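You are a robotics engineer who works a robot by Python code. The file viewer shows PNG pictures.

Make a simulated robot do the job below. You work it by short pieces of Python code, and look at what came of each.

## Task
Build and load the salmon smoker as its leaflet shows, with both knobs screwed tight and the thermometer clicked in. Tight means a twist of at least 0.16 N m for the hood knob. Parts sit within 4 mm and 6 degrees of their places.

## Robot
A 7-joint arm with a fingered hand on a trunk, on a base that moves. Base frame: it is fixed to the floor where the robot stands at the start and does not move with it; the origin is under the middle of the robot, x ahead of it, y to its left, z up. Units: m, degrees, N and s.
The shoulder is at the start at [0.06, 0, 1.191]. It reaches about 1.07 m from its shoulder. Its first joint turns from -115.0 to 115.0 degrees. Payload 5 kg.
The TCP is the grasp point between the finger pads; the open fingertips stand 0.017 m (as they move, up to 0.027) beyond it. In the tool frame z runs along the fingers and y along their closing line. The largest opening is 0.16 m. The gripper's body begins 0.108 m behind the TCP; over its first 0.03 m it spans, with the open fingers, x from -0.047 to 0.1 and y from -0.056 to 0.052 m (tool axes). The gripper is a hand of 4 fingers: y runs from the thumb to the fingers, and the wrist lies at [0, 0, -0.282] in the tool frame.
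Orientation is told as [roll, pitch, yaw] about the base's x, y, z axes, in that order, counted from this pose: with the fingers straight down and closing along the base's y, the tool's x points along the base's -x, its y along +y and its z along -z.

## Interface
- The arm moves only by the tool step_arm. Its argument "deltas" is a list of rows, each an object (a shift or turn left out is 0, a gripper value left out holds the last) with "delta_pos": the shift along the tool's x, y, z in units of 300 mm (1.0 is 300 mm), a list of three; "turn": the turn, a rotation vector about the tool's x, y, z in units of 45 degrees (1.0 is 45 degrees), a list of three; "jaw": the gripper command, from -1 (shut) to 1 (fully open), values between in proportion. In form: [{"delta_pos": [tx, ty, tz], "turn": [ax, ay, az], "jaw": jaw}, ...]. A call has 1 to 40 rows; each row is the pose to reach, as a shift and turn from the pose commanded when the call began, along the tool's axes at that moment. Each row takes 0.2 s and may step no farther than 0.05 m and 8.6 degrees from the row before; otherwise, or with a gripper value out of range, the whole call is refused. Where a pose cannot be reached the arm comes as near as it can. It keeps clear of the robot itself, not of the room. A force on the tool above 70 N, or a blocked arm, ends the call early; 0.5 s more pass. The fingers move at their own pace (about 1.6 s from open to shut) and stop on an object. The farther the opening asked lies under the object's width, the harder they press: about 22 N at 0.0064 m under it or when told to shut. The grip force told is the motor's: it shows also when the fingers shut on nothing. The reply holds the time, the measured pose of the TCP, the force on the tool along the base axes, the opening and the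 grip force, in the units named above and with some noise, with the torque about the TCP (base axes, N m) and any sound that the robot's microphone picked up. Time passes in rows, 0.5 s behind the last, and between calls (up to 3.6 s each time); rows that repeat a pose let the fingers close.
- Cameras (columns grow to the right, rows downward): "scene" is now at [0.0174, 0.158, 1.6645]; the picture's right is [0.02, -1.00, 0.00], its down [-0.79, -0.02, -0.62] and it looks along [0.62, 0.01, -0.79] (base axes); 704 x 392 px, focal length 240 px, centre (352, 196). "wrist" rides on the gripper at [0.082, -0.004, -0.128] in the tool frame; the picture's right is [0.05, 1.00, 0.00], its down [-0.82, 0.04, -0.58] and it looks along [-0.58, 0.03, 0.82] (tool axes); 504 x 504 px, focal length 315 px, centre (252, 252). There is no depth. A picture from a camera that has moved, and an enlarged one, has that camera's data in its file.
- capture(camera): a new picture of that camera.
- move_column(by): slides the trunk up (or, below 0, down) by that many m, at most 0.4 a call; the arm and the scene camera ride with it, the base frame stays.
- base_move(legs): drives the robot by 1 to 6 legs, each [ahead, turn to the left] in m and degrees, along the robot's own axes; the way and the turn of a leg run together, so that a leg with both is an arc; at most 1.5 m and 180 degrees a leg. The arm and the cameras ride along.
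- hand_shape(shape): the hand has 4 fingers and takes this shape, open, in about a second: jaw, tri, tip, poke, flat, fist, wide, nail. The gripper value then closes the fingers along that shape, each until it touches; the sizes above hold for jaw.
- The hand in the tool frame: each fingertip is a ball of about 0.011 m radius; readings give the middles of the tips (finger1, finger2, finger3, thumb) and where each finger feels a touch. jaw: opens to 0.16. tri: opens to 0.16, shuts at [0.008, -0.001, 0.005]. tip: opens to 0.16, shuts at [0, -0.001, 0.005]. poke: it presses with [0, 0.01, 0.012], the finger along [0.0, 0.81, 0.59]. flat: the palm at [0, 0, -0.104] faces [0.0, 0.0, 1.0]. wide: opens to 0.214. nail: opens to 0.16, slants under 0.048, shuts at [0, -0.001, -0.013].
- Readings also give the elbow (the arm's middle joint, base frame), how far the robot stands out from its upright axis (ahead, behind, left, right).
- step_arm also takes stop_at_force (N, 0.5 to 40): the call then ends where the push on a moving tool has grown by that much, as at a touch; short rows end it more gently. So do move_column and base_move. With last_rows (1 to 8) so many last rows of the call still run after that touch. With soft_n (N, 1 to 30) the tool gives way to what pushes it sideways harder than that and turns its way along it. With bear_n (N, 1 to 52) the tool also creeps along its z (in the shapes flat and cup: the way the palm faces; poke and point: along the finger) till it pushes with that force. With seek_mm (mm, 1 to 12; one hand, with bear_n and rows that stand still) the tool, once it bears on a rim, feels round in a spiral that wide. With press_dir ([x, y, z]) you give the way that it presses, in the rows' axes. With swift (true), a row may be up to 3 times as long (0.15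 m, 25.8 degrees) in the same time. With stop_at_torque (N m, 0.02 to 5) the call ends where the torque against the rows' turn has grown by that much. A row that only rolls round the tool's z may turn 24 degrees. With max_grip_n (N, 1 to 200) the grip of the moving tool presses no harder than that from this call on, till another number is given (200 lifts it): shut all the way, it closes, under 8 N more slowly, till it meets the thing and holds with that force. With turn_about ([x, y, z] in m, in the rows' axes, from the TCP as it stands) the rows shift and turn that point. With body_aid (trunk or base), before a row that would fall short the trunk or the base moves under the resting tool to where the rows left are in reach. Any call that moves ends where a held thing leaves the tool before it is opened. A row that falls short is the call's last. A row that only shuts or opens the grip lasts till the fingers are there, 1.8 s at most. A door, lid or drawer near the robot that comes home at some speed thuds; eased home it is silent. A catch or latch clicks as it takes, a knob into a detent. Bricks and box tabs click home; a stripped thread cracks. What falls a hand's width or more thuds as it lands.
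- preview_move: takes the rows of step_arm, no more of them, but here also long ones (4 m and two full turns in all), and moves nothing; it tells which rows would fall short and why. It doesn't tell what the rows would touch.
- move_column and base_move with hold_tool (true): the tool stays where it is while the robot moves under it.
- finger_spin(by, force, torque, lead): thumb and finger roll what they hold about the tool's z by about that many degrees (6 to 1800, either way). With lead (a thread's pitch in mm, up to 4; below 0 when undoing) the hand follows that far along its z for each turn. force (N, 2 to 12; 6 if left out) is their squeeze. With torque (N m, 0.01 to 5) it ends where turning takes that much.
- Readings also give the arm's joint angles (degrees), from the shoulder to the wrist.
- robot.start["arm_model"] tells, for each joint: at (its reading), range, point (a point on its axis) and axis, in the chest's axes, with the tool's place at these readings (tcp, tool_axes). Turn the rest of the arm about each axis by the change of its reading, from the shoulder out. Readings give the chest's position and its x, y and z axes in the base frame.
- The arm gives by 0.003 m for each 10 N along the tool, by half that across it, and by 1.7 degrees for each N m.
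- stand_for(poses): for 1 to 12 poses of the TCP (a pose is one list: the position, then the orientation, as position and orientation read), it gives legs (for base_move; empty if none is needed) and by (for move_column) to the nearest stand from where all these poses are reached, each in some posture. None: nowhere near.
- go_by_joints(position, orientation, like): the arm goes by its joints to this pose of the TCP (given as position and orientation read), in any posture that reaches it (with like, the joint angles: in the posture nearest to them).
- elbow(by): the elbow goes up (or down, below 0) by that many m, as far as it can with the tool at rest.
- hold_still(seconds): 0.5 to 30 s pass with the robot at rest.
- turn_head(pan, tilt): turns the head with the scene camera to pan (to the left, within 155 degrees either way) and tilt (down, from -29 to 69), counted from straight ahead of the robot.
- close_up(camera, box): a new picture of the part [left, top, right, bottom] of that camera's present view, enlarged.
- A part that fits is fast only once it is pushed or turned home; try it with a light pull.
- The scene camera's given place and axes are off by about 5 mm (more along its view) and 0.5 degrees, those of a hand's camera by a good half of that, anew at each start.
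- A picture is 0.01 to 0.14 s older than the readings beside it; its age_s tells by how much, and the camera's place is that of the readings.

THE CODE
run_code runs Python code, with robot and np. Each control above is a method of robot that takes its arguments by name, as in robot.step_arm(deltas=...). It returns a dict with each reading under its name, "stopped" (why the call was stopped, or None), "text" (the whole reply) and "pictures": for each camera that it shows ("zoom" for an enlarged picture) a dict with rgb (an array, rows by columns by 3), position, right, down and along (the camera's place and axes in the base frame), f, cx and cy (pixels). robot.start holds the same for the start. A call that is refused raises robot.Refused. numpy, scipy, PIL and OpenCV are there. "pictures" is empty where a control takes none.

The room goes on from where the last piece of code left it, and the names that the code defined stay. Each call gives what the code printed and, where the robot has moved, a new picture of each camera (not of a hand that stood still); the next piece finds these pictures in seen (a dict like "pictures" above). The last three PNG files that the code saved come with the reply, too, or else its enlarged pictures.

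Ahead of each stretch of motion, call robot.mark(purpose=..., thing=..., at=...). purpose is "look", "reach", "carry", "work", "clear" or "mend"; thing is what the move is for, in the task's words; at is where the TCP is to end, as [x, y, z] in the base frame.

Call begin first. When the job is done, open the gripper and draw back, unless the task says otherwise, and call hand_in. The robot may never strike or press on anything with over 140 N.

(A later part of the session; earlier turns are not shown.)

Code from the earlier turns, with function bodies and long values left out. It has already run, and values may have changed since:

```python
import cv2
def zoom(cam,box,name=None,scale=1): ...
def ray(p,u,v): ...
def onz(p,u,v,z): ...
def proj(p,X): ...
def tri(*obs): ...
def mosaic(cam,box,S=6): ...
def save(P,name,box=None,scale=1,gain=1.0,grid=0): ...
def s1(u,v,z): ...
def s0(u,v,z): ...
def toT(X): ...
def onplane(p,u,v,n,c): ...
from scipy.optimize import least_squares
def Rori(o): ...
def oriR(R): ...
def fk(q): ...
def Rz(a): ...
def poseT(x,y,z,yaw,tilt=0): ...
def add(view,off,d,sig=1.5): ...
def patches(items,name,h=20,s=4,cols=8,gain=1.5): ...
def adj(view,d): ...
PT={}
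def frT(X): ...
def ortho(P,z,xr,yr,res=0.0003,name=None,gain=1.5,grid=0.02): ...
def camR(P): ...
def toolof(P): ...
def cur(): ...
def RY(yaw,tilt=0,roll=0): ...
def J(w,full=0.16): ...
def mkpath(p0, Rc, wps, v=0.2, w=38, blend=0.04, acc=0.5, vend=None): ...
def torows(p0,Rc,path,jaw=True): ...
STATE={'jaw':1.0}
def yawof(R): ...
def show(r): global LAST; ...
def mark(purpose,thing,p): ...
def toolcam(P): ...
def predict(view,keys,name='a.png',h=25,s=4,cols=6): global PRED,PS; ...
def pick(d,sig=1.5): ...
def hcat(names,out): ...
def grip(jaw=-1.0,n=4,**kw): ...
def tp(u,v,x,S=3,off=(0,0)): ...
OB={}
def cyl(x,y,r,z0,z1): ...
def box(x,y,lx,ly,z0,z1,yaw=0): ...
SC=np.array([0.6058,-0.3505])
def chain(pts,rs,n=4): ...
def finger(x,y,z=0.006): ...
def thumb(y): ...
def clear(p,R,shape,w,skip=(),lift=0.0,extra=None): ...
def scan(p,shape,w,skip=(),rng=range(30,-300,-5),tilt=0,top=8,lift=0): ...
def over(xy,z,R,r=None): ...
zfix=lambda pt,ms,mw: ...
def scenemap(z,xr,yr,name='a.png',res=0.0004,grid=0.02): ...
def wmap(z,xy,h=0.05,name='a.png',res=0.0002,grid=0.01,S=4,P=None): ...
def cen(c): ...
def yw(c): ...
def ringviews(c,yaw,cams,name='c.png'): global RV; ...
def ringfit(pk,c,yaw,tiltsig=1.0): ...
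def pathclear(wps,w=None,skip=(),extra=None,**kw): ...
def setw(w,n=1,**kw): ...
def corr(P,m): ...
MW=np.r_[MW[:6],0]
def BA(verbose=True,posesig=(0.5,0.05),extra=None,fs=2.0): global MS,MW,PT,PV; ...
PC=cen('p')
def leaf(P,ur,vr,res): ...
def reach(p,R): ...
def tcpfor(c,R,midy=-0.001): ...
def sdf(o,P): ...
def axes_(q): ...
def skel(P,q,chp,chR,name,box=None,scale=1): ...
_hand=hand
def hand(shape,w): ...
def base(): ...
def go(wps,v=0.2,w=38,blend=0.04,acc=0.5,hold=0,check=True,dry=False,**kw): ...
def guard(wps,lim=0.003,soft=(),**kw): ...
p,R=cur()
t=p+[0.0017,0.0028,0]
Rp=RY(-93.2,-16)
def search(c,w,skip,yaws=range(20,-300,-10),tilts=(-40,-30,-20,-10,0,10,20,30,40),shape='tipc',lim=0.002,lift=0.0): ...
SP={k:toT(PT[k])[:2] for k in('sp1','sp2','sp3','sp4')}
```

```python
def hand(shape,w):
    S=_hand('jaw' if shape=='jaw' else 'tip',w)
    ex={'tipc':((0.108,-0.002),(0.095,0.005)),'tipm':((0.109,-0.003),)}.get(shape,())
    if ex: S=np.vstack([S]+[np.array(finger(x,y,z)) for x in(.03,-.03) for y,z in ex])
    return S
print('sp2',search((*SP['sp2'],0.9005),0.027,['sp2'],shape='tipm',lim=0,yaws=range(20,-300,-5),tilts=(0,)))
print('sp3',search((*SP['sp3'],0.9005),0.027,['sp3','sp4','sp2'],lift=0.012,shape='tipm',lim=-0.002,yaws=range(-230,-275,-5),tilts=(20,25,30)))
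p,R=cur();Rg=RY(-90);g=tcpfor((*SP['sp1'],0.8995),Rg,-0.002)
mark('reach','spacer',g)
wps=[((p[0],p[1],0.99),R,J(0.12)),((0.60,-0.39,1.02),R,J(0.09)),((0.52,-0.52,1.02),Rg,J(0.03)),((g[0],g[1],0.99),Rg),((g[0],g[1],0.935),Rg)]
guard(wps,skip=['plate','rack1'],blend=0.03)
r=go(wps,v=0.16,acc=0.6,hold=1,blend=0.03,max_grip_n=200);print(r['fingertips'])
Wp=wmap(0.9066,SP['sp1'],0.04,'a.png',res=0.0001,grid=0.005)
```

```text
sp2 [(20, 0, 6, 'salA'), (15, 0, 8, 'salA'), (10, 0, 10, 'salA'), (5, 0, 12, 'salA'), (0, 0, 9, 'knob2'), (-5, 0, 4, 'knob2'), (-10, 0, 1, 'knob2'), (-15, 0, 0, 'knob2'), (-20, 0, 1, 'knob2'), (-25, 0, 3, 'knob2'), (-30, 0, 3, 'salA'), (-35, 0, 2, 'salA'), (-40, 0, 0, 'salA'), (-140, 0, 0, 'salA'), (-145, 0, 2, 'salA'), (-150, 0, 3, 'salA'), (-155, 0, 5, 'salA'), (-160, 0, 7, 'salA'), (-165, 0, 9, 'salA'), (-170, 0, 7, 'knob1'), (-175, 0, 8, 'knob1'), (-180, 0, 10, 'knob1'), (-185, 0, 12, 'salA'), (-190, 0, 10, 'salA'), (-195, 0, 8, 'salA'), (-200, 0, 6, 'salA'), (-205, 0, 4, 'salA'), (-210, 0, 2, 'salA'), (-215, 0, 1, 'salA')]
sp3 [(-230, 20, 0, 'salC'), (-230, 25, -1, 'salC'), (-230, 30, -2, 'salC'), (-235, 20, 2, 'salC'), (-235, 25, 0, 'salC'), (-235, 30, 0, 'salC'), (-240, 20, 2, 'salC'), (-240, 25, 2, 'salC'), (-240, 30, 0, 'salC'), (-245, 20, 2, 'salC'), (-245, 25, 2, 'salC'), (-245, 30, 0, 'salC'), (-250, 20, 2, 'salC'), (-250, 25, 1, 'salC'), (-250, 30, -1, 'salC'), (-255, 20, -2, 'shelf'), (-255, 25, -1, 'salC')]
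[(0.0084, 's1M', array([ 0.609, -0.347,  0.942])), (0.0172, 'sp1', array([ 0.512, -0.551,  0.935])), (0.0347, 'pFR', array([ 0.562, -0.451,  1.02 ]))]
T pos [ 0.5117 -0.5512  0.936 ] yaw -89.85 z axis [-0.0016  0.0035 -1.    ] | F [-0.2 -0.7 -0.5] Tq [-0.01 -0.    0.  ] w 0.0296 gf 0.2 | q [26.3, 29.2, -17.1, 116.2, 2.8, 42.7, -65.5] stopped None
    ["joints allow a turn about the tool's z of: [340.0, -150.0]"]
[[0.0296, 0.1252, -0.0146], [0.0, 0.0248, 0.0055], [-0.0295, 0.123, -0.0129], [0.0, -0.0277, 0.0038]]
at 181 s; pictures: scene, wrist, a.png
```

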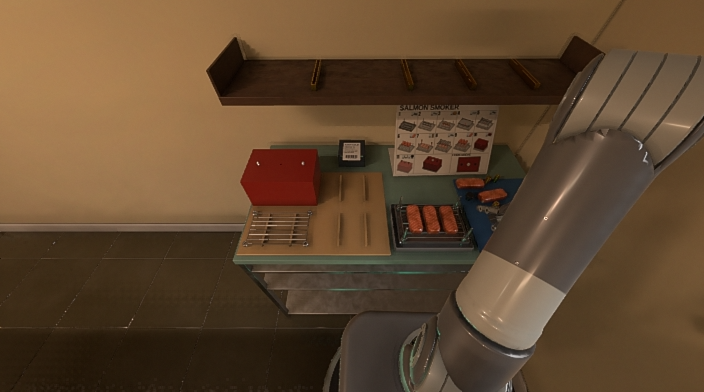

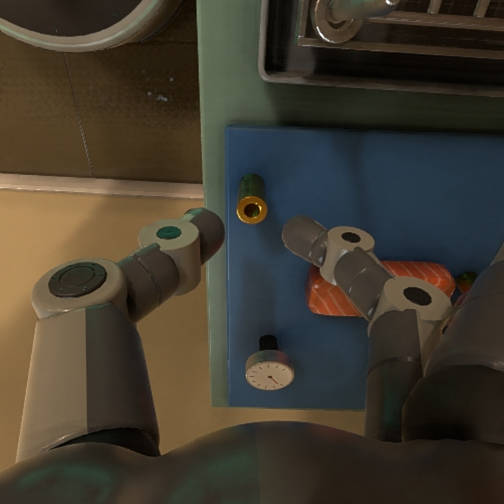

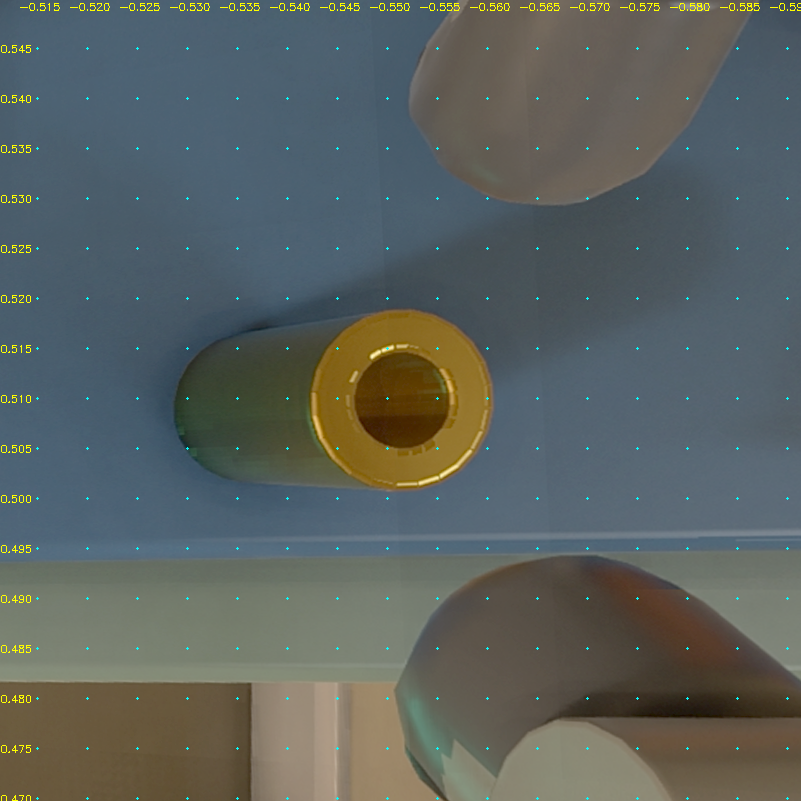

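```python
g=tcpfor((0.5098,-0.5515,0.8985),Rg,-0.0015)
r=go([(g+[0,0,0.015],Rg),(g,Rg)],v=0.05,acc=0.3,blend=0.005)
r=grip(J(0.008),n=1,max_grip_n=7)
del OB['sp1'];POST={k:toT(PT[k]) for k in('pFL','pFR','pBL','pBR')}
p,R=cur();Rp=RY(-125);t=tcpfor((*POST['pFR'][:2],0.9722+0.031+0.008),Rp,-0.0015)
wps=[((p[0],p[1],0.97),R),((0.525,-0.52,t[2]+0.008),RY(-115)),(t+[0,0,0.008],Rp),(t,Rp)]
mark('carry','spacer',t-[0,0,0.065])
r=go(wps,v=0.15,acc=0.5,hold=1,blend=0.02);print(r['fingertips'])
Wz=mosaic('wrist',[205,135,305,275],S=6);save(Wz,'a.png',gain=1.8,grid=50)
```

```text
T pos [ 0.5105 -0.5505  0.9029] yaw -89.78 z axis [-0.0026  0.0009 -1.    ] | F [-0.1 -0.   0.5] Tq [0.01 0.01 0.  ] w 0.0288 gf 0.0 | q [27.7, 32.9, -15.5, 116.5, 5.6, 38.1, -65.5] stopped None
    ["joints allow a turn about the tool's z of: [320.0, -160.0]"]
T pos [ 0.5104 -0.5504  0.9029] yaw -89.78 z axis [-0.0018  0.0006 -1.    ] | F [-0.   0.4  0.4] Tq [-0.02  0.03  0.01] w 0.0168 gf 6.8 | q [27.7, 32.9, -15.5, 116.5, 5.6, 38.0, -65.5] stopped None
    ['mean force: [-0.03, -0.03, 0.07]', 'touch: [-, [0.0009, 0.0072, 0.0058], -, [0.0005, -0.0089, 0.0045]]', "joints allow a turn about the tool's z of: [320.0, -160.0]"]
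[[0.0299, 0.1112, -0.0041], [-0.0001, 0.0156, 0.005], [-0.0296, 0.1087, -0.0029], [0.0002, -0.02, 0.0029]]
T pos [ 0.5406 -0.4581  1.0158] yaw -125.10 z axis [-0.003   0.0002 -1.    ] | F [-0.3 -0.7  0.1] Tq [ 0.02 -0.01  0.  ] w 0.0168 gf 6.8 | q [6.7, 17.3, -25.4, 120.2, -3.4, 52.2, -18.9] stopped None
    ['touch: [-, [0.0005, 0.007, 0.0048], -, [-0.0005, -0.0089, 0.0037]]', "joints allow a turn about the tool's z of: [300.0, -170.0]"]
[[0.03, 0.0949, 0.0041], [0.0, 0.0146, 0.005], [-0.0306, 0.0947, 0.0053], [0.0002, -0.02, 0.0029]]
at 186 s; pictures: scene, wrist, a.png
```

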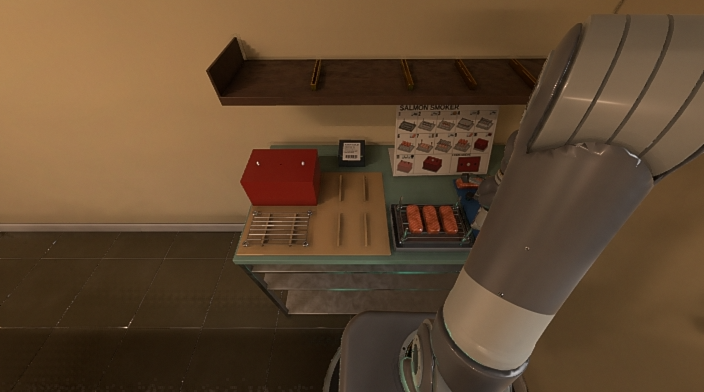

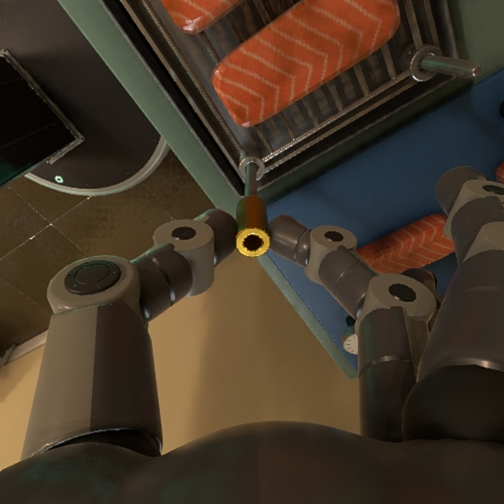

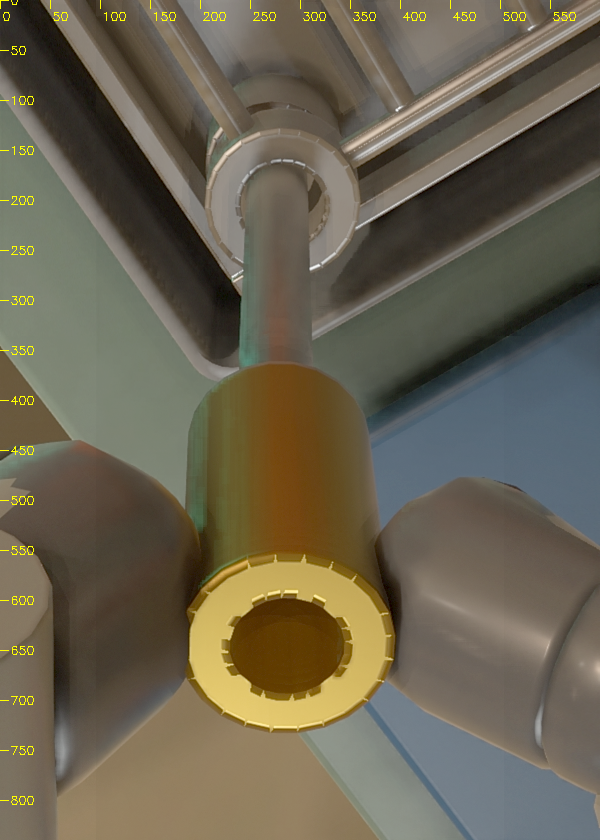

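```python
def circ(c,rad,ax=(0,0,1),n=48):
    ax=np.array(ax,float);ax/=np.linalg.norm(ax);a=np.cross(ax,[1,0,0]);a/=np.linalg.norm(a);b=np.cross(ax,a);t=np.linspace(0,2*np.pi,n,endpoint=False)
    return np.array(c)+rad*(np.outer(np.cos(t),a)+np.outer(np.sin(t),b))
def draw(C,curves,name,gain=1.8,scale=1,grid=50):
    im=np.clip(255*(C['rgb']/255.)**(1/gain),0,255).astype(np.uint8);im=cv2.resize(im,None,fx=scale,fy=scale,interpolation=cv2.INTER_CUBIC)
    for X,col in curves:
        for u,v in proj(C,frT(X))*scale: cv2.circle(im,(int(round((u-.5)*8)),int(round((v-.5)*8))),8,col,-1,cv2.LINE_AA,3)
    save(im,name,grid=grid)
def Tcam(P,m=None):
    Q=dict(corr(P,MW if m is None else m))
    for k in('position','right','down','along'): Q[k]=toT(Q[k])
    return Q
def spfit(P,top,wid,apex,bx,post,ringz,zt=None,name='a.png',postpx=None):
    C=corr(P,MW);Q=Tcam(P);p,R=cur()
    def f(x):
        T=x[:3];ax=np.r_[x[3:5],1];ax/=np.linalg.norm(ax);B=T-0.039*ax
        t=proj(Q,circ(T,0.009,ax,200));b=proj(Q,circ(B,0.009,ax,200))
        res=[(t[:,0].max()+t[:,0].min())/2-top[0],(t[:,1].max()+t[:,1].min())/2-top[1],(np.ptp(t[:,0])-wid)/1.5,b[:,1].min()-apex,(b[:,0].max()+b[:,0].min())/2-bx]
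        if zt is not None: res.append((T[2]-zt)/0.001)
        return res
    s=least_squares(f,np.r_[p+[0,0,0.004],0,0],x_scale=0.001,diff_step=None);T=s.x[:3];ax=np.r_[s.x[3:5],1];ax/=np.linalg.norm(ax);B=T-0.039*ax
    print('top',T,'bottom',B,'tilt deg',np.degrees(s.x[3:5]).round(1),'res',s.fun.round(1),'bottom - post',((B-post)*1e3).round(1))
    draw(C,[(circ(T,0.009,ax),(0,255,255)),(circ(B,0.009,ax),(0,255,255))]+[(circ([*post[:2],z],0.004,n=24),(255,0,255)) for z in(ringz,0.94,0.962)]+[(circ([*post[:2],ringz],0.01),(0,255,0))],name)
    return T,B
p,R=cur()
T,B=spfit(Wz,(291,645),206,363,280,POST['pFR'],0.914,zt=p[2]+0.0037)
```

```text
top [ 0.5382 -0.4598  1.0171] bottom [ 0.537  -0.46    0.9781] tilt deg [1.8 0.2] res [ 0.   0.1  2.4  0.  -0.  -2.4] bottom - post [-2.4 -3.7  5.9]
at 186 s; pictures: a.png
```

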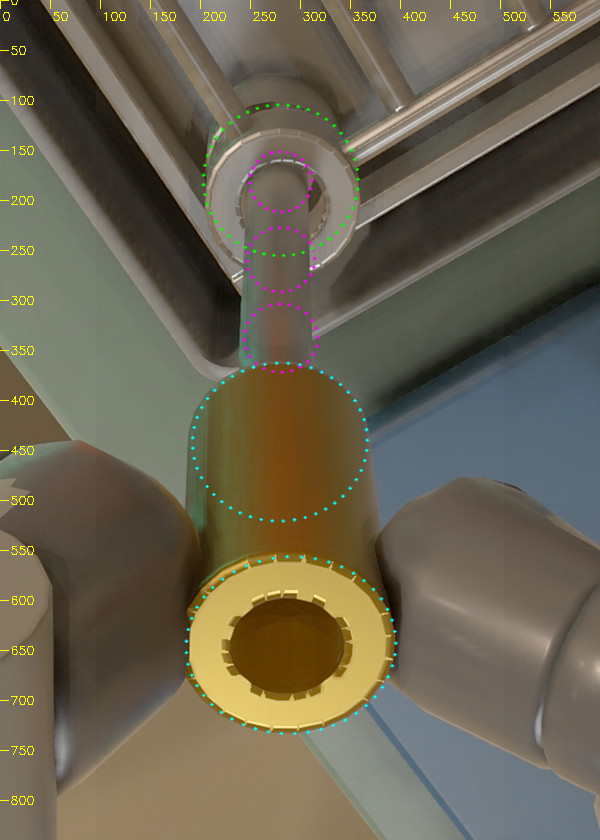

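```python
p,R=cur();t=p+[0.0008,0.0023,0]
r=go([((t[0],t[1],1.012),R),((t[0],t[1],0.995),R)],v=0.012,acc=0.2,blend=0.001,stop_at_force=2)
if not r['stopped']:
    r=go([((t[0],t[1],0.946),R)],v=0.025,acc=0.2,stop_at_force=2.5)
Wz=mosaic('wrist',[185,135,325,295],S=4);save(Wz,'a.png',gain=1.8,grid=50)
```

```text
T pos [ 0.5424 -0.4556  0.995 ] yaw -125.03 z axis [-0.0023  0.0008 -1.    ] | F [-0.2 -1.2 -0.8] Tq [-0.03  0.02  0.04] w 0.0168 gf 7.2 | q [7.4, 19.5, -24.5, 121.0, -0.8, 48.9, -19.2] stopped None
    ['touch: [-, [-0.0002, 0.0071, 0.0049], -, [0.0006, -0.009, 0.0042]]', "joints allow a turn about the tool's z of: [300.0, -200.0]"]
T pos [ 0.5422 -0.4578  0.9714] yaw -124.99 z axis [-0.0034  0.0035 -1.    ] | F [-1.7 -0.5 -0.3] Tq [-0.    0.06  0.  ] w 0.0168 gf 6.7 | q [6.7, 22.3, -25.5, 121.7, 3.2, 45.6, -20.9] stopped stopped in row 7: the force on the tool changed by as much as was asked; the commanded pose now lies on the row's line, as far along as the tool got
    ['touch: [-, [0.0, 0.0065, 0.005], -, [-0.0008, -0.01, 0.0049]]', "joints allow a turn about the tool's z of: [300.0, -200.0]", "stopped in row 7: the force on the tool changed by as much as was asked; the commanded pose now lies on the row's line, as far along as the tool got"]
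at 190 s; pictures: scene, wrist, a.png
```

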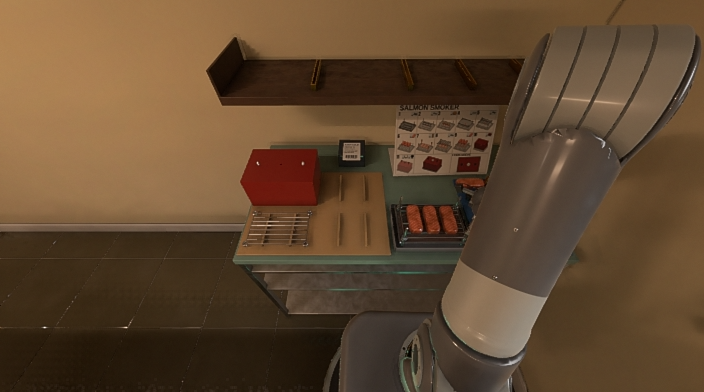

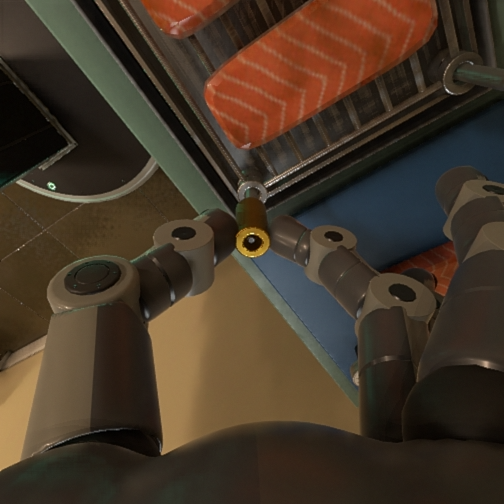

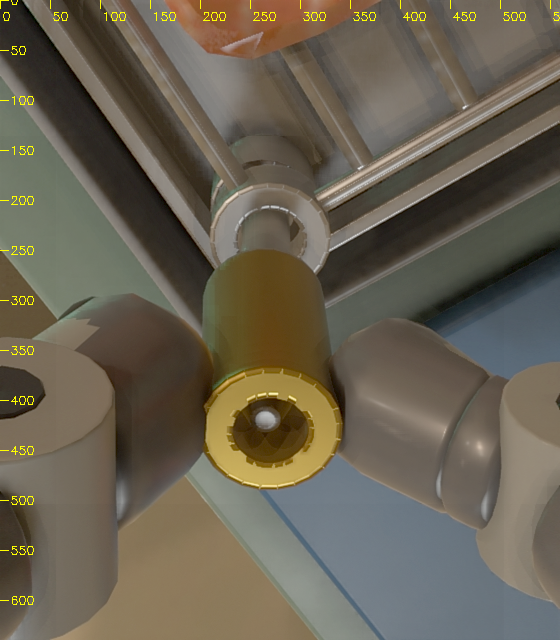

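```python
p,R=cur();t=p+[-0.0018,0.0003,0]
r=go([((t[0],t[1],0.967),R),((t[0],t[1],0.946),R)],v=0.02,acc=0.2,blend=0.002,stop_at_force=3.5)
mark('clear','spacer',(t[0],t[1],1.0))
r=setw(0.034);print(r['fingertips'])
Wz=mosaic('wrist',[185,135,325,295],S=4);save(Wz,'a.png',gain=1.8,grid=50)
```

```text
T pos [ 0.5411 -0.4566  0.9477] yaw -124.92 z axis [-0.0018  0.0007 -1.    ] | F [-0.2 -1.5  0.1] Tq [-0.04  0.01  0.01] w 0.0168 gf 7.0 | q [8.1, 25.0, -24.1, 122.3, 6.3, 41.8, -21.6] stopped None
    ['touch: [-, [-0.0001, 0.0074, 0.0054], -, [0.0003, -0.0085, 0.0029]]', "joints allow a turn about the tool's z of: [290.0, -200.0]"]
T pos [ 0.5412 -0.4565  0.9478] yaw -124.93 z axis [-0.0015  0.0005 -1.    ] | F [-0.  -0.8 -0.1] Tq [-0.01 -0.02  0.  ] w 0.0355 gf 0.0 | q [8.1, 25.0, -24.1, 122.4, 6.3, 41.8, -21.6] stopped None
    ['mean force: [-0.03, -0.15, 0.21]', "joints allow a turn about the tool's z of: [290.0, -200.0]"]
[[0.0299, 0.124, -0.0146], [0.0001, 0.0263, 0.0055], [-0.0297, 0.1244, -0.0131], [-0.0001, -0.0293, 0.0043]]
at 194 s; pictures: scene, wrist, a.png
```

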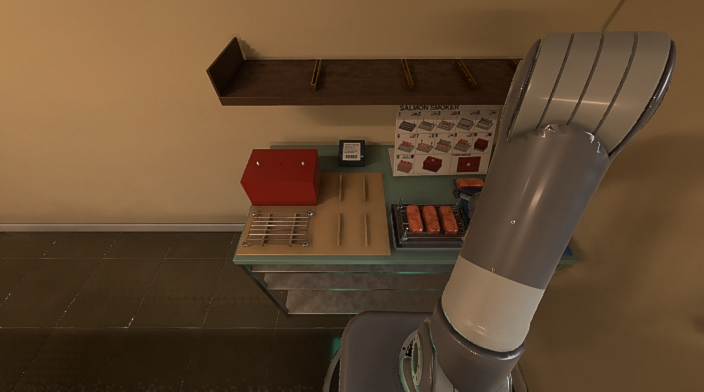

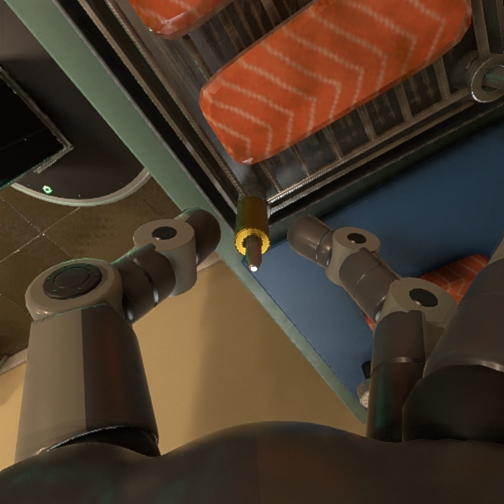

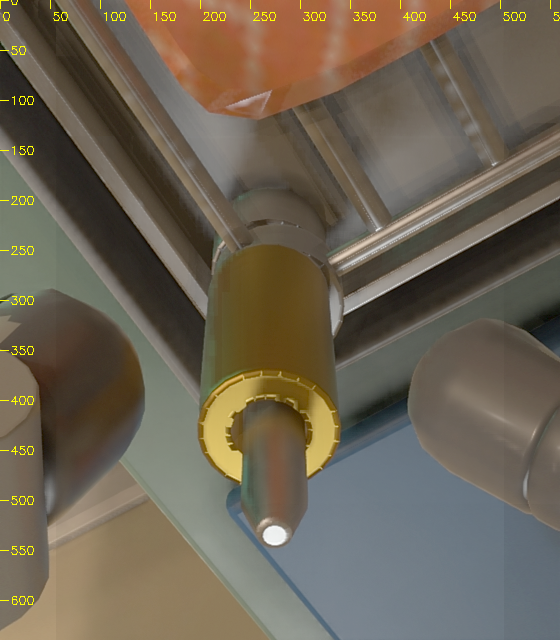

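```python
OB['qFR']=cyl(*POST['pFR'][:2],0.009,0.914,0.953)
p,R=cur();Rg=RY(-183);g=tcpfor((*SP['sp2'],0.8995),Rg,-0.0015)
mark('reach','spacer',g)
wps=[((p[0],p[1],1.0),R),((0.58,-0.51,1.01),RY(-140),J(0.03)),((g[0],g[1],0.985),Rg),((g[0],g[1],0.935),Rg)]
guard(wps,skip=['plate','rack1'],blend=0.02)
r=go(wps,v=0.18,acc=0.5,hold=1,blend=0.02,max_grip_n=200);print(r['fingertips'])
Wp=wmap(0.9066,SP['sp2'],0.04,'a.png',res=0.0001,grid=0.005)
```

```text
[(0.0064, 'qFR', array([ 0.541, -0.457,  0.955])), (0.0114, 'pFR', array([ 0.541, -0.457,  0.975])), (0.017, 'sp2', array([ 0.692, -0.625,  0.935]))]
T pos [ 0.6897 -0.6263  0.9363] yaw -183.27 z axis [-0.0063 -0.0002 -1.    ] | F [-0.3  0.2  0. ] Tq [0.01 0.01 0.01] w 0.029 gf 0.0 | q [14.8, 54.2, -33.8, 76.1, 12.3, 69.6, 18.7] stopped None
    ["joints allow a turn about the tool's z of: [210.0, -230.0]"]
[[0.0302, 0.1243, -0.0145], [0.0007, 0.0253, 0.0063], [-0.0297, 0.1235, -0.0136], [0.0007, -0.0277, 0.0042]]
at 197 s; pictures: scene, wrist, a.png
```

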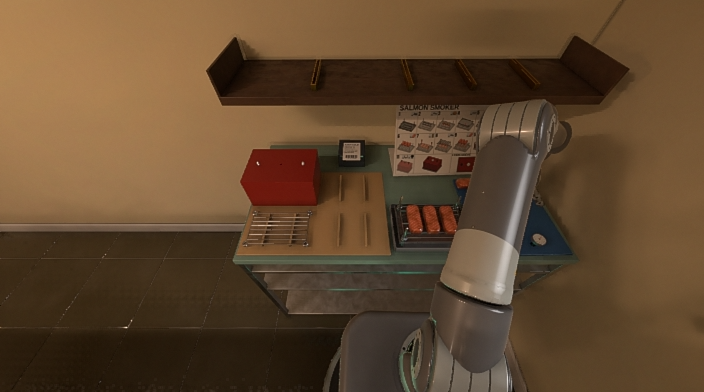

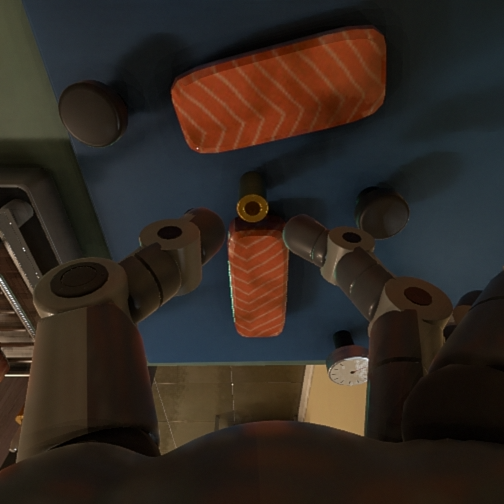

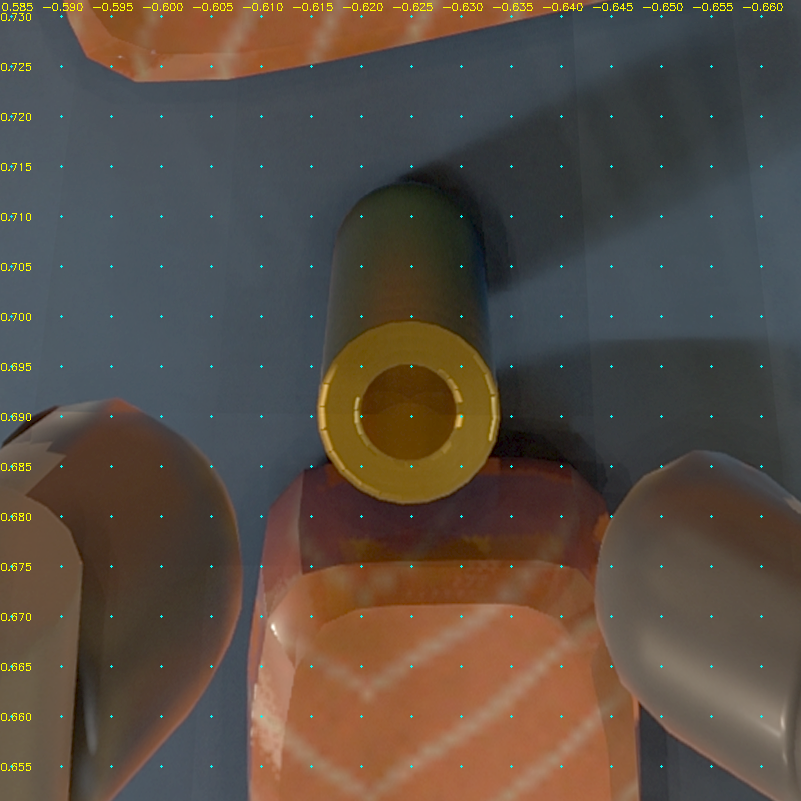

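```python
def closeq(w,n=1,f=7):
    r=robot.step_arm(deltas=[{'jaw':J(w)}]*n,max_grip_n=f);STATE['jaw']=J(w)
    print('grip',r['grip_width'],r['gripper_force'],[l for l in r['text'].split('\n') if l.startswith('touch')],r['stopped']);return r
g=tcpfor((0.691,-0.6244,0.899),Rg,-0.0015)
r=go([(g+[0,0,0.015],Rg),(g,Rg)],v=0.05,acc=0.3,blend=0.005)
del OB['sp2'];p,R=cur();ZT=0.9066-p[2]
Rp=RY(-128);t=tcpfor((*POST['pBL'][:2],0.9722+0.031+0.007),Rp,-0.002)
wps=[((p[0],p[1],0.97),R),((0.685,-0.56,t[2]+0.01),RY(-172)),(t+[0,-0.02,0.01],Rp),(t,Rp)]
r=closeq(0.008)
mark('carry','spacer',t-[0,0,0.065])
r=go(wps,v=0.18,acc=0.5,hold=1,blend=0.03);print(r['fingertips'])
Wz=mosaic('wrist',[205,135,305,275],S=6);save(Wz,'a.png',gain=1.8,grid=50)
```

```text
T pos [ 0.6907 -0.6262  0.9055] yaw -183.14 z axis [ 0.0041 -0.0009 -1.    ] | F [-0.6  0.9  0.1] Tq [-0.02  0.05 -0.01] w 0.029 gf 0.0 | q [15.6, 56.4, -32.5, 76.6, 14.8, 65.9, 18.9] stopped None
    ["joints allow a turn about the tool's z of: [200.0, -230.0]"]
grip 0.0146 6.8 ['touch: [-, [0.0011, 0.0084, 0.0063], -, [0.0009, -0.0093, 0.0039]]'] None
T pos [ 0.6743 -0.2443  1.0137] yaw -127.84 z axis [ 0.0021 -0.0033 -1.    ] | F [ 0.2  0.6 -0.5] Tq [0.   0.   0.03] w 0.0145 gf 7.1 | q [-19.5, 25.7, -23.7, 107.8, -2.2, 57.3, 10.1] stopped None
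    ['touch: [-, [0.0013, 0.009, 0.0062], -, [0.001, -0.0087, 0.0037]]', "joints allow a turn about the tool's z of: [260.0, -220.0]"]
[[0.0298, 0.0946, 0.0042], [0.0002, 0.0175, 0.0049], [-0.0295, 0.0965, 0.0035], [0.0, -0.0185, 0.0041]]
at 204 s; pictures: scene, wrist, a.png
```

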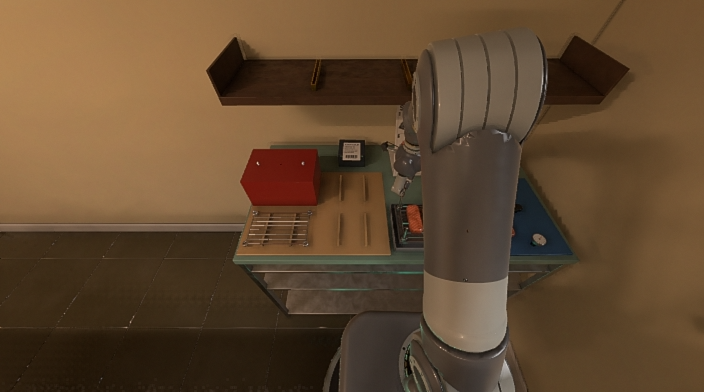

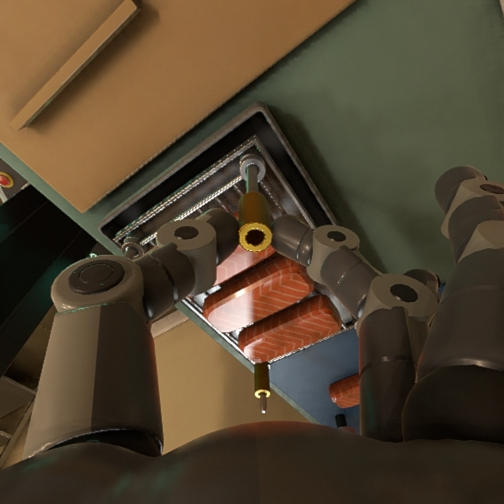

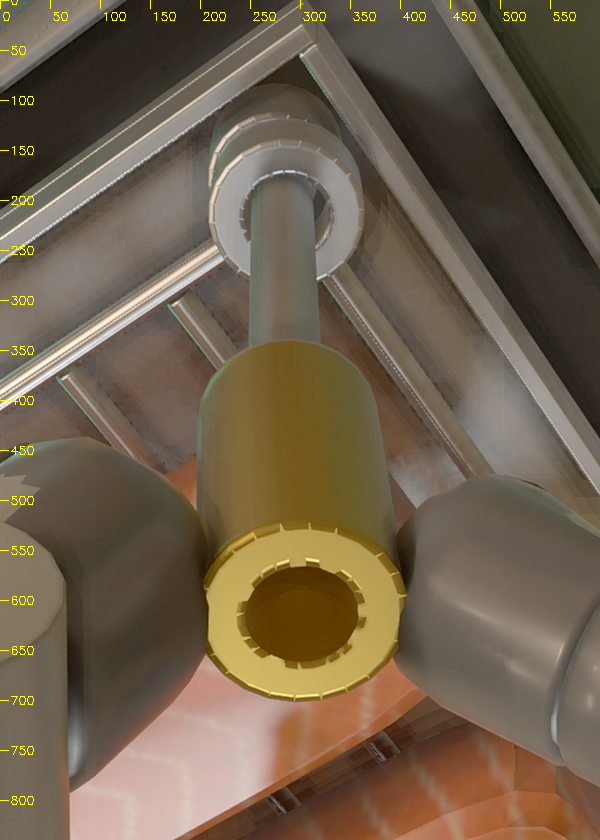

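```python
def spfit(P,top,apex,bx,post,zt,name='a.png',ringz=0.913):
    C=corr(P,MW);Q=Tcam(P);p,R=cur()
    def f(x):
        T=np.r_[x[:2],zt];ax=np.r_[x[2:4],1];ax/=np.linalg.norm(ax);B=T-0.039*ax
        t=proj(Q,circ(T,0.009,ax,200));b=proj(Q,circ(B,0.009,ax,200))
        return [(t[:,0].max()+t[:,0].min())/2-top[0],(t[:,1].max()+t[:,1].min())/2-top[1],b[:,1].min()-apex,(b[:,0].max()+b[:,0].min())/2-bx]
    s=least_squares(f,np.r_[p[:2],0,0],x_scale=0.001);T=np.r_[s.x[:2],zt];ax=np.r_[s.x[2:4],1];ax/=np.linalg.norm(ax);B=T-0.039*ax
    print('width',np.ptp(proj(Q,circ(T,0.009,ax,200))[:,0]).round(1),'tilt deg',np.degrees(s.x[2:4]).round(1),'bottom - post',((B-post)*1e3).round(1),'top - post',((T-post)*1e3).round(1),'tool',(R.T@(B-p)*1e3).round(1))
    draw(C,[(circ(T,0.009,ax),(0,255,255)),(circ(B,0.009,ax),(0,255,255))]+[(circ([*post[:2],z],0.0038,n=24),(255,0,255)) for z in(ringz,0.94,0.962)]+[(circ([*post[:2],ringz],0.01),(0,255,0))],name)
    return T,B
p,R=cur();print(ZT)
T,B=spfit(Wz,(305,612),340,290,POST['pBL'],p[2]+ZT)
```

```text
0.0011367192771536416
width 211.8 tilt deg [2.5 1.4] bottom - post [ 0.8 -0.2  3.7] top - post [ 2.5  0.7 42.7] tool [-1.2 -0.9 37.8]
at 204 s; pictures: a.png
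```

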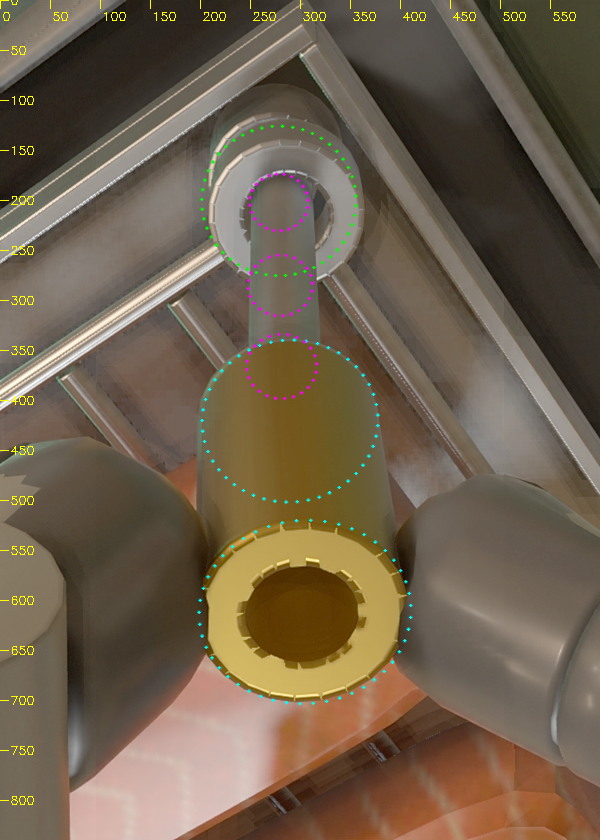

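```python
def thread(t,R,zend):
    p,_=cur()
    r=go([((t[0],t[1],p[2]-0.003),R),((t[0],t[1],p[2]-0.02),R)],v=0.012,acc=0.2,blend=0.001,stop_at_force=2.5)
    if not r['stopped']:
        r=go([((t[0],t[1],zend),R)],v=0.025,acc=0.2,stop_at_force=4)
    return r
p,R=cur();t=p+[-0.0013,-0.0008,0]
r=thread(t,R,0.9125+0.039-ZT-0.001)
Wz=mosaic('wrist',[185,135,325,295],S=4);save(Wz,'a.png',gain=1.8,grid=50)
```

```text
T pos [ 0.6734 -0.2444  0.9931] yaw -127.73 z axis [ 0.0012 -0.0038 -1.    ] | F [0.2 0.3 0.4] Tq [-0.02  0.02  0.  ] w 0.0145 gf 7.1 | q [-18.8, 27.4, -23.0, 108.7, -0.2, 54.4, 10.1] stopped None
    ['touch: [-, [0.0006, 0.0087, 0.0062], -, [0.0016, -0.0091, 0.0043]]', "joints allow a turn about the tool's z of: [260.0, -220.0]"]
T pos [ 0.6712 -0.2438  0.95  ] yaw -127.87 z axis [ 0.0017 -0.0041 -1.    ] | F [-0.5 -0.1  1.5] Tq [-0.01  0.01  0.  ] w 0.0145 gf 7.2 | q [-17.3, 31.6, -21.2, 109.8, 3.9, 48.3, 10.0] stopped None
    ['touch: [-, [0.0004, 0.0088, 0.006], -, [0.0013, -0.0092, 0.0045]]', "joints allow a turn about the tool's z of: [240.0, -230.0]"]
at 208 s; pictures: scene, wrist, a.png
```

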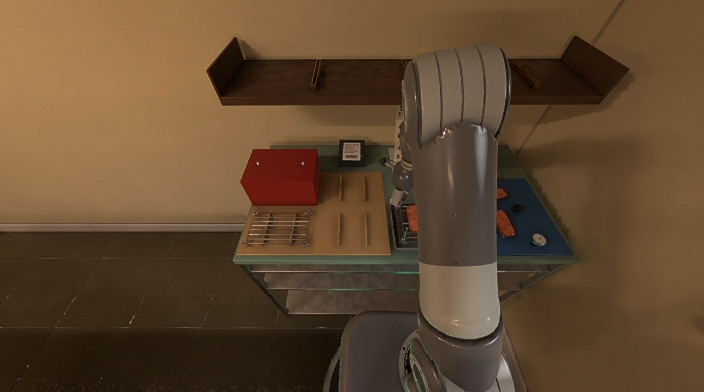

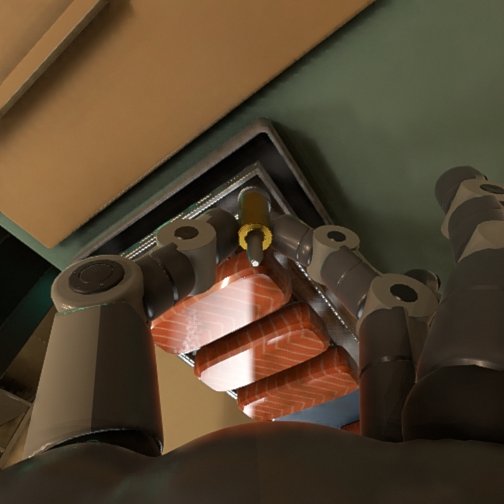

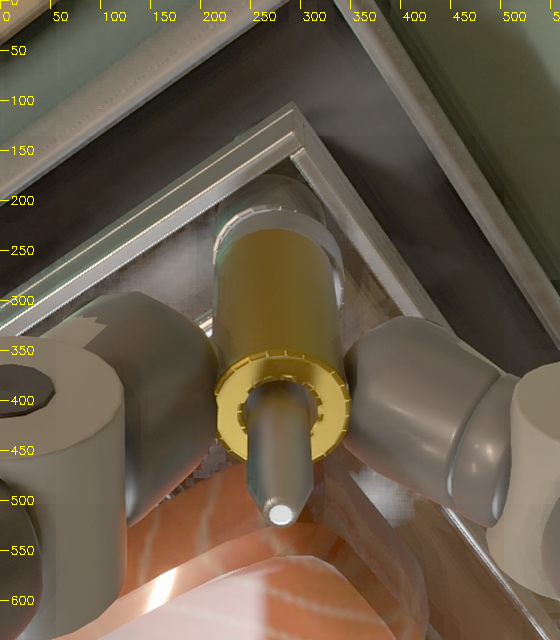

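```python
mark('clear','spacer',(0.671,-0.244,1.0))
r=setw(0.03)
OB['qBL']=cyl(*POST['pBL'][:2],0.009,0.914,0.953)
p,R=cur();Rg=RY(-230,25);g=tcpfor((*SP['sp4'],0.8995),Rg,-0.0015)
print(clear(g,Rg,'tipm',0.029,skip=['sp4']),reach(g,Rg))
mark('reach','spacer',g)
wps=[((p[0],p[1],1.0),R),((0.675,-0.29,1.02),RY(-140,3),J(0.028)),((0.74,-0.60,1.0),RY(-220,22)),((0.80,-0.665,0.95),Rg),((g[0],g[1],0.929),Rg)]
guard(wps,skip=['plate','rack1'],blend=0.02)
r=go(wps,v=0.18,acc=0.6,hold=1,blend=0.02,max_grip_n=200);print(r['fingertips'])
Wp=wmap(0.9066,SP['sp4']+[0,0.015],0.045,'a.png',res=0.0001,grid=0.005)
```

```text
T pos [ 0.6711 -0.2459  0.9486] yaw -127.90 z axis [ 0.0008 -0.0041 -1.    ] | F [-0.2 -0.3 -0.4] Tq [0.03 0.03 0.01] w 0.0304 gf 0.1 | q [-17.3, 31.7, -21.2, 109.8, 3.9, 48.2, 10.0] stopped None
    ['mean force: [-0.22, -0.31, 0.92]', "joints allow a turn about the tool's z of: [240.0, -230.0]"]
(0.0084, 'sp3') 0.6993711275419509
[(0.0045, 'qBL', array([ 0.671, -0.246,  0.956])), (0.0095, 'pBL', array([ 0.671, -0.246,  0.976])), (0.0123, 'sp4', array([ 0.834, -0.683,  0.929]))]
T pos [ 0.832  -0.6829  0.9286] yaw -230.28 z axis [ 0.2647 -0.3214 -0.9092] | F [-0.6  0.4 -0.2] Tq [-0.03  0.01  0.  ] w 0.0286 gf 0.0 | q [6.8, 66.1, -45.4, 65.4, 35.5, 47.5, 72.6] stopped None
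    ["joints allow a turn about the tool's z of: [110.0, -290.0]"]
[[0.0304, 0.1255, -0.0149], [-0.0002, 0.0255, 0.0055], [-0.0298, 0.1239, -0.0152], [0.0004, -0.0265, 0.0033]]
at 214 s; pictures: scene, wrist, a.png
```

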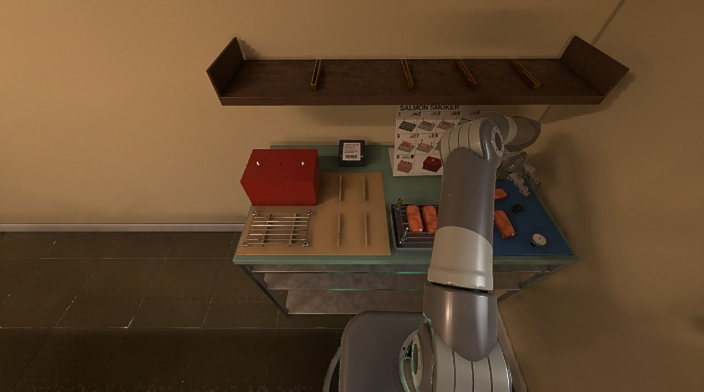

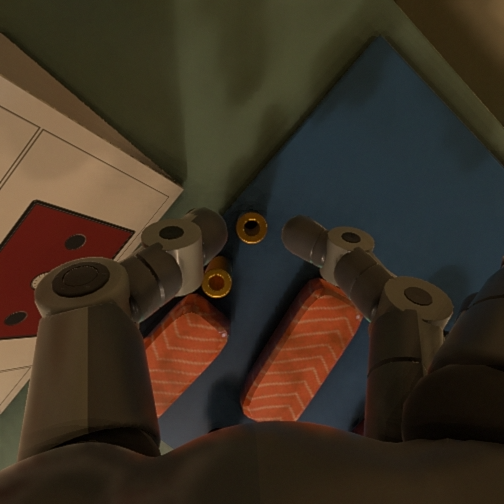

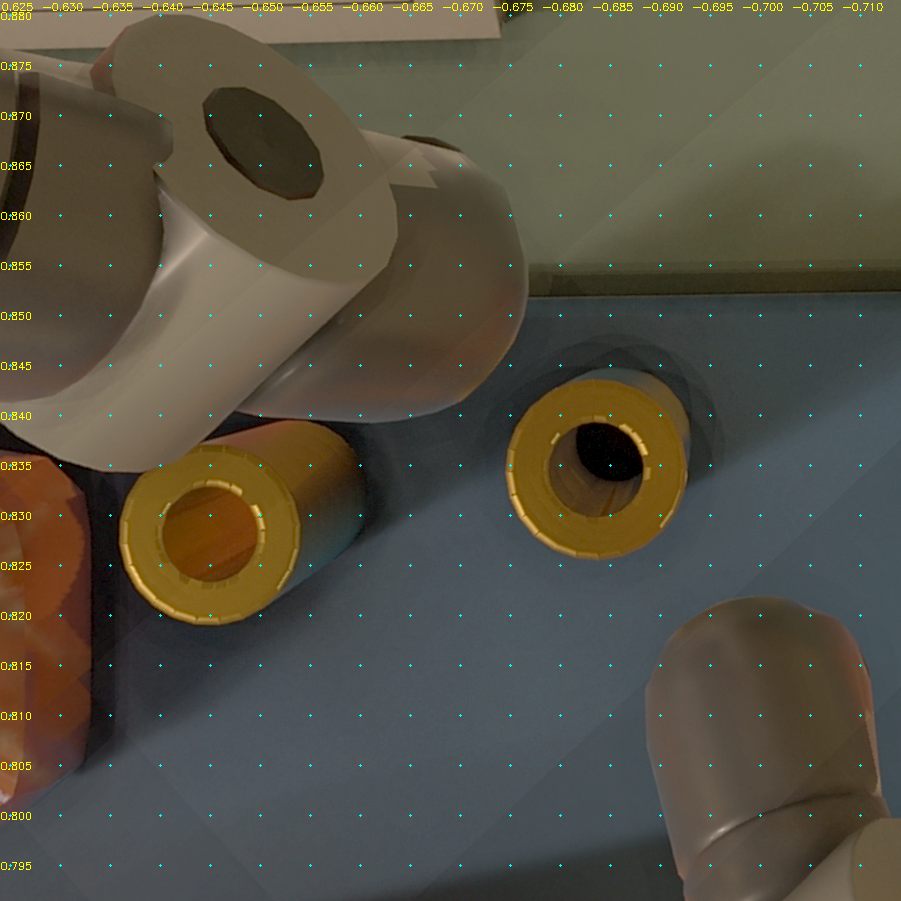

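```python
SP['sp4']=np.array([0.8352,-0.6836]);SP['sp3']=np.array([0.8285,-0.645]);OB['sp3']=cyl(*SP['sp3'],0.009,0.8675,0.9066)
g=tcpfor((*SP['sp4'],0.8985),Rg,-0.001)
r=go([(g+[0,0,0.012],Rg),(g,Rg)],v=0.05,acc=0.3,blend=0.005)
del OB['sp4'];p,R=cur();ZT=0.9066-p[2]
Rp=RY(-225,25);t=tcpfor((*POST['pBR'][:2],0.9722+0.031+0.007),Rp,-0.001)
wps=[((p[0],p[1],0.935),R),((0.79,-0.655,0.975),R),((0.705,-0.50,t[2]+0.01),Rp),(t+[0,0,0.008],Rp),(t,Rp)]
STATE['shape']='tipm';guard(wps,w=0.018,skip=['plate','rack1'],blend=0.02);STATE['shape']='tip'
print('seat',clear(t-[0,0,0.064],Rp,'tipc',0.03,skip=['pBR','pBRc']))
r=closeq(0.008)
mark('carry','spacer',t-[0,0,0.065])
r=go(wps,v=0.16,acc=0.5,hold=1,blend=0.02);print(r['fingertips'])
Wz=mosaic('wrist',[205,185,305,285],S=6);save(Wz,'a.png',gain=1.8,grid=50)
```

```text
T pos [ 0.8334 -0.6805  0.9028] yaw -230.20 z axis [ 0.267  -0.3222 -0.9082] | F [-0.7  0.4  0.3] Tq [ 0.   -0.01 -0.02] w 0.0286 gf 0.1 | q [7.3, 68.0, -44.2, 65.2, 37.0, 45.1, 72.9] stopped None
    ["joints allow a turn about the tool's z of: [110.0, -300.0]"]
[(0.0086, 'sp3', array([ 0.833, -0.68 ,  0.91 ])), (0.0286, 'pBR', array([ 0.669, -0.456,  1.015])), (0.0636, 'knob1', array([ 0.78 , -0.636,  0.981]))]
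seat (0.019, 's1R')
grip 0.0164 6.6 ['touch: [-, [0.0012, 0.0075, 0.0065], -, [0.0, -0.009, 0.0034]]'] None
T pos [ 0.6689 -0.4564  1.0137] yaw -225.07 z axis [ 0.3044 -0.3038 -0.9028] | F [-0.2 -0.5 -0.9] Tq [0.04 0.02 0.03] w 0.0146 gf 7.1 | q [-31.7, 30.8, -57.5, 121.3, 35.6, 25.1, 74.0] stopped None
    ['touch: [-, [0.0013, 0.008, 0.0065], -, [-0.0005, -0.0085, 0.0043]]', "joints allow a turn about the tool's z of: [130.0, -330.0]"]
[[0.03, 0.0994, 0.0038], [0.0001, 0.0166, 0.0059], [-0.03, 0.0988, 0.0031], [-0.0006, -0.0196, 0.0041]]
at 220 s; pictures: scene, wrist, a.png
```

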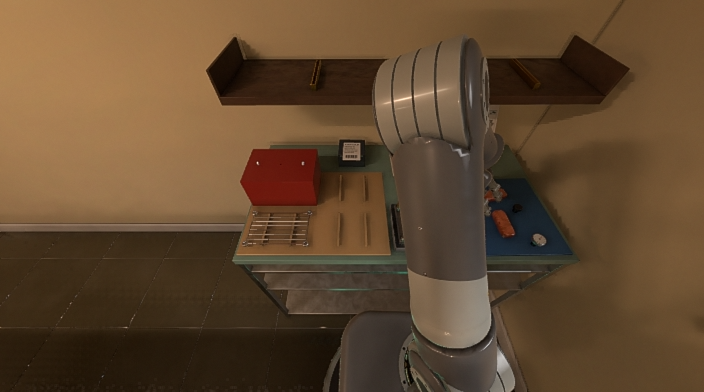

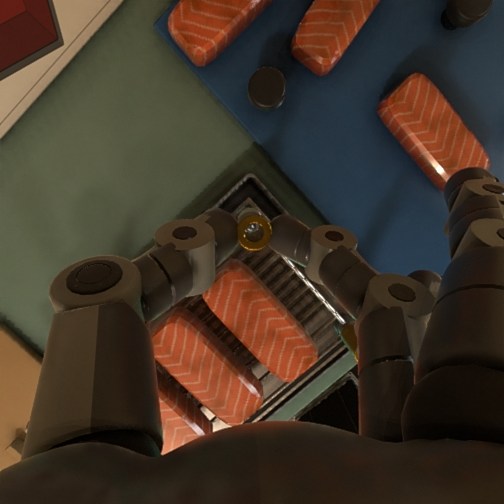

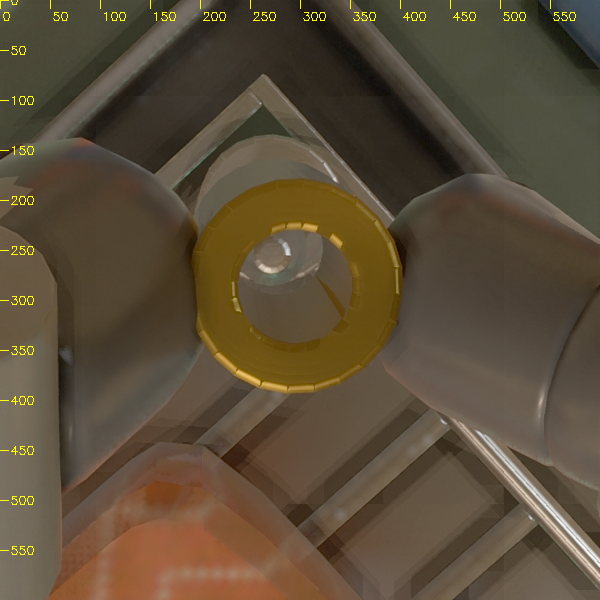

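```python
p,R=cur();t=p+[-0.0008,0.0022,0];STATE['aim']=None
r=thread(t,R,0.9125+0.039-ZT-0.001)
Wz=mosaic('wrist',[185,135,325,295],S=4);save(Wz,'a.png',gain=1.8,grid=50)
```

```text
T pos [ 0.6676 -0.4547  0.9941] yaw -225.10 z axis [ 0.3023 -0.3048 -0.9032] | F [-0.7  0.2  0. ] Tq [ 0.04 -0.03 -0.01] w 0.0146 gf 6.8 | q [-28.8, 31.8, -53.6, 121.9, 38.9, 22.2, 72.8] stopped None
    ['touch: [-, [0.0014, 0.0075, 0.0061], -, [0.0006, -0.0086, 0.0042]]', "joints allow a turn about the tool's z of: [130.0, -330.0]"]
T pos [ 0.6677 -0.4546  0.9483] yaw -225.12 z axis [ 0.303  -0.3052 -0.9028] | F [0.9 0.8 2.4] Tq [-0.04  0.01 -0.03] w 0.0145 gf 6.8 | q [-20.0, 34.0, -42.6, 122.5, 47.3, 14.3, 68.7] stopped None
    ['touch: [-, [0.0006, 0.008, 0.0061], -, [0.0005, -0.0099, 0.0036]]', "joints allow a turn about the tool's z of: [130.0, -340.0]"]
at 225 s; pictures: scene, wrist, a.png
```

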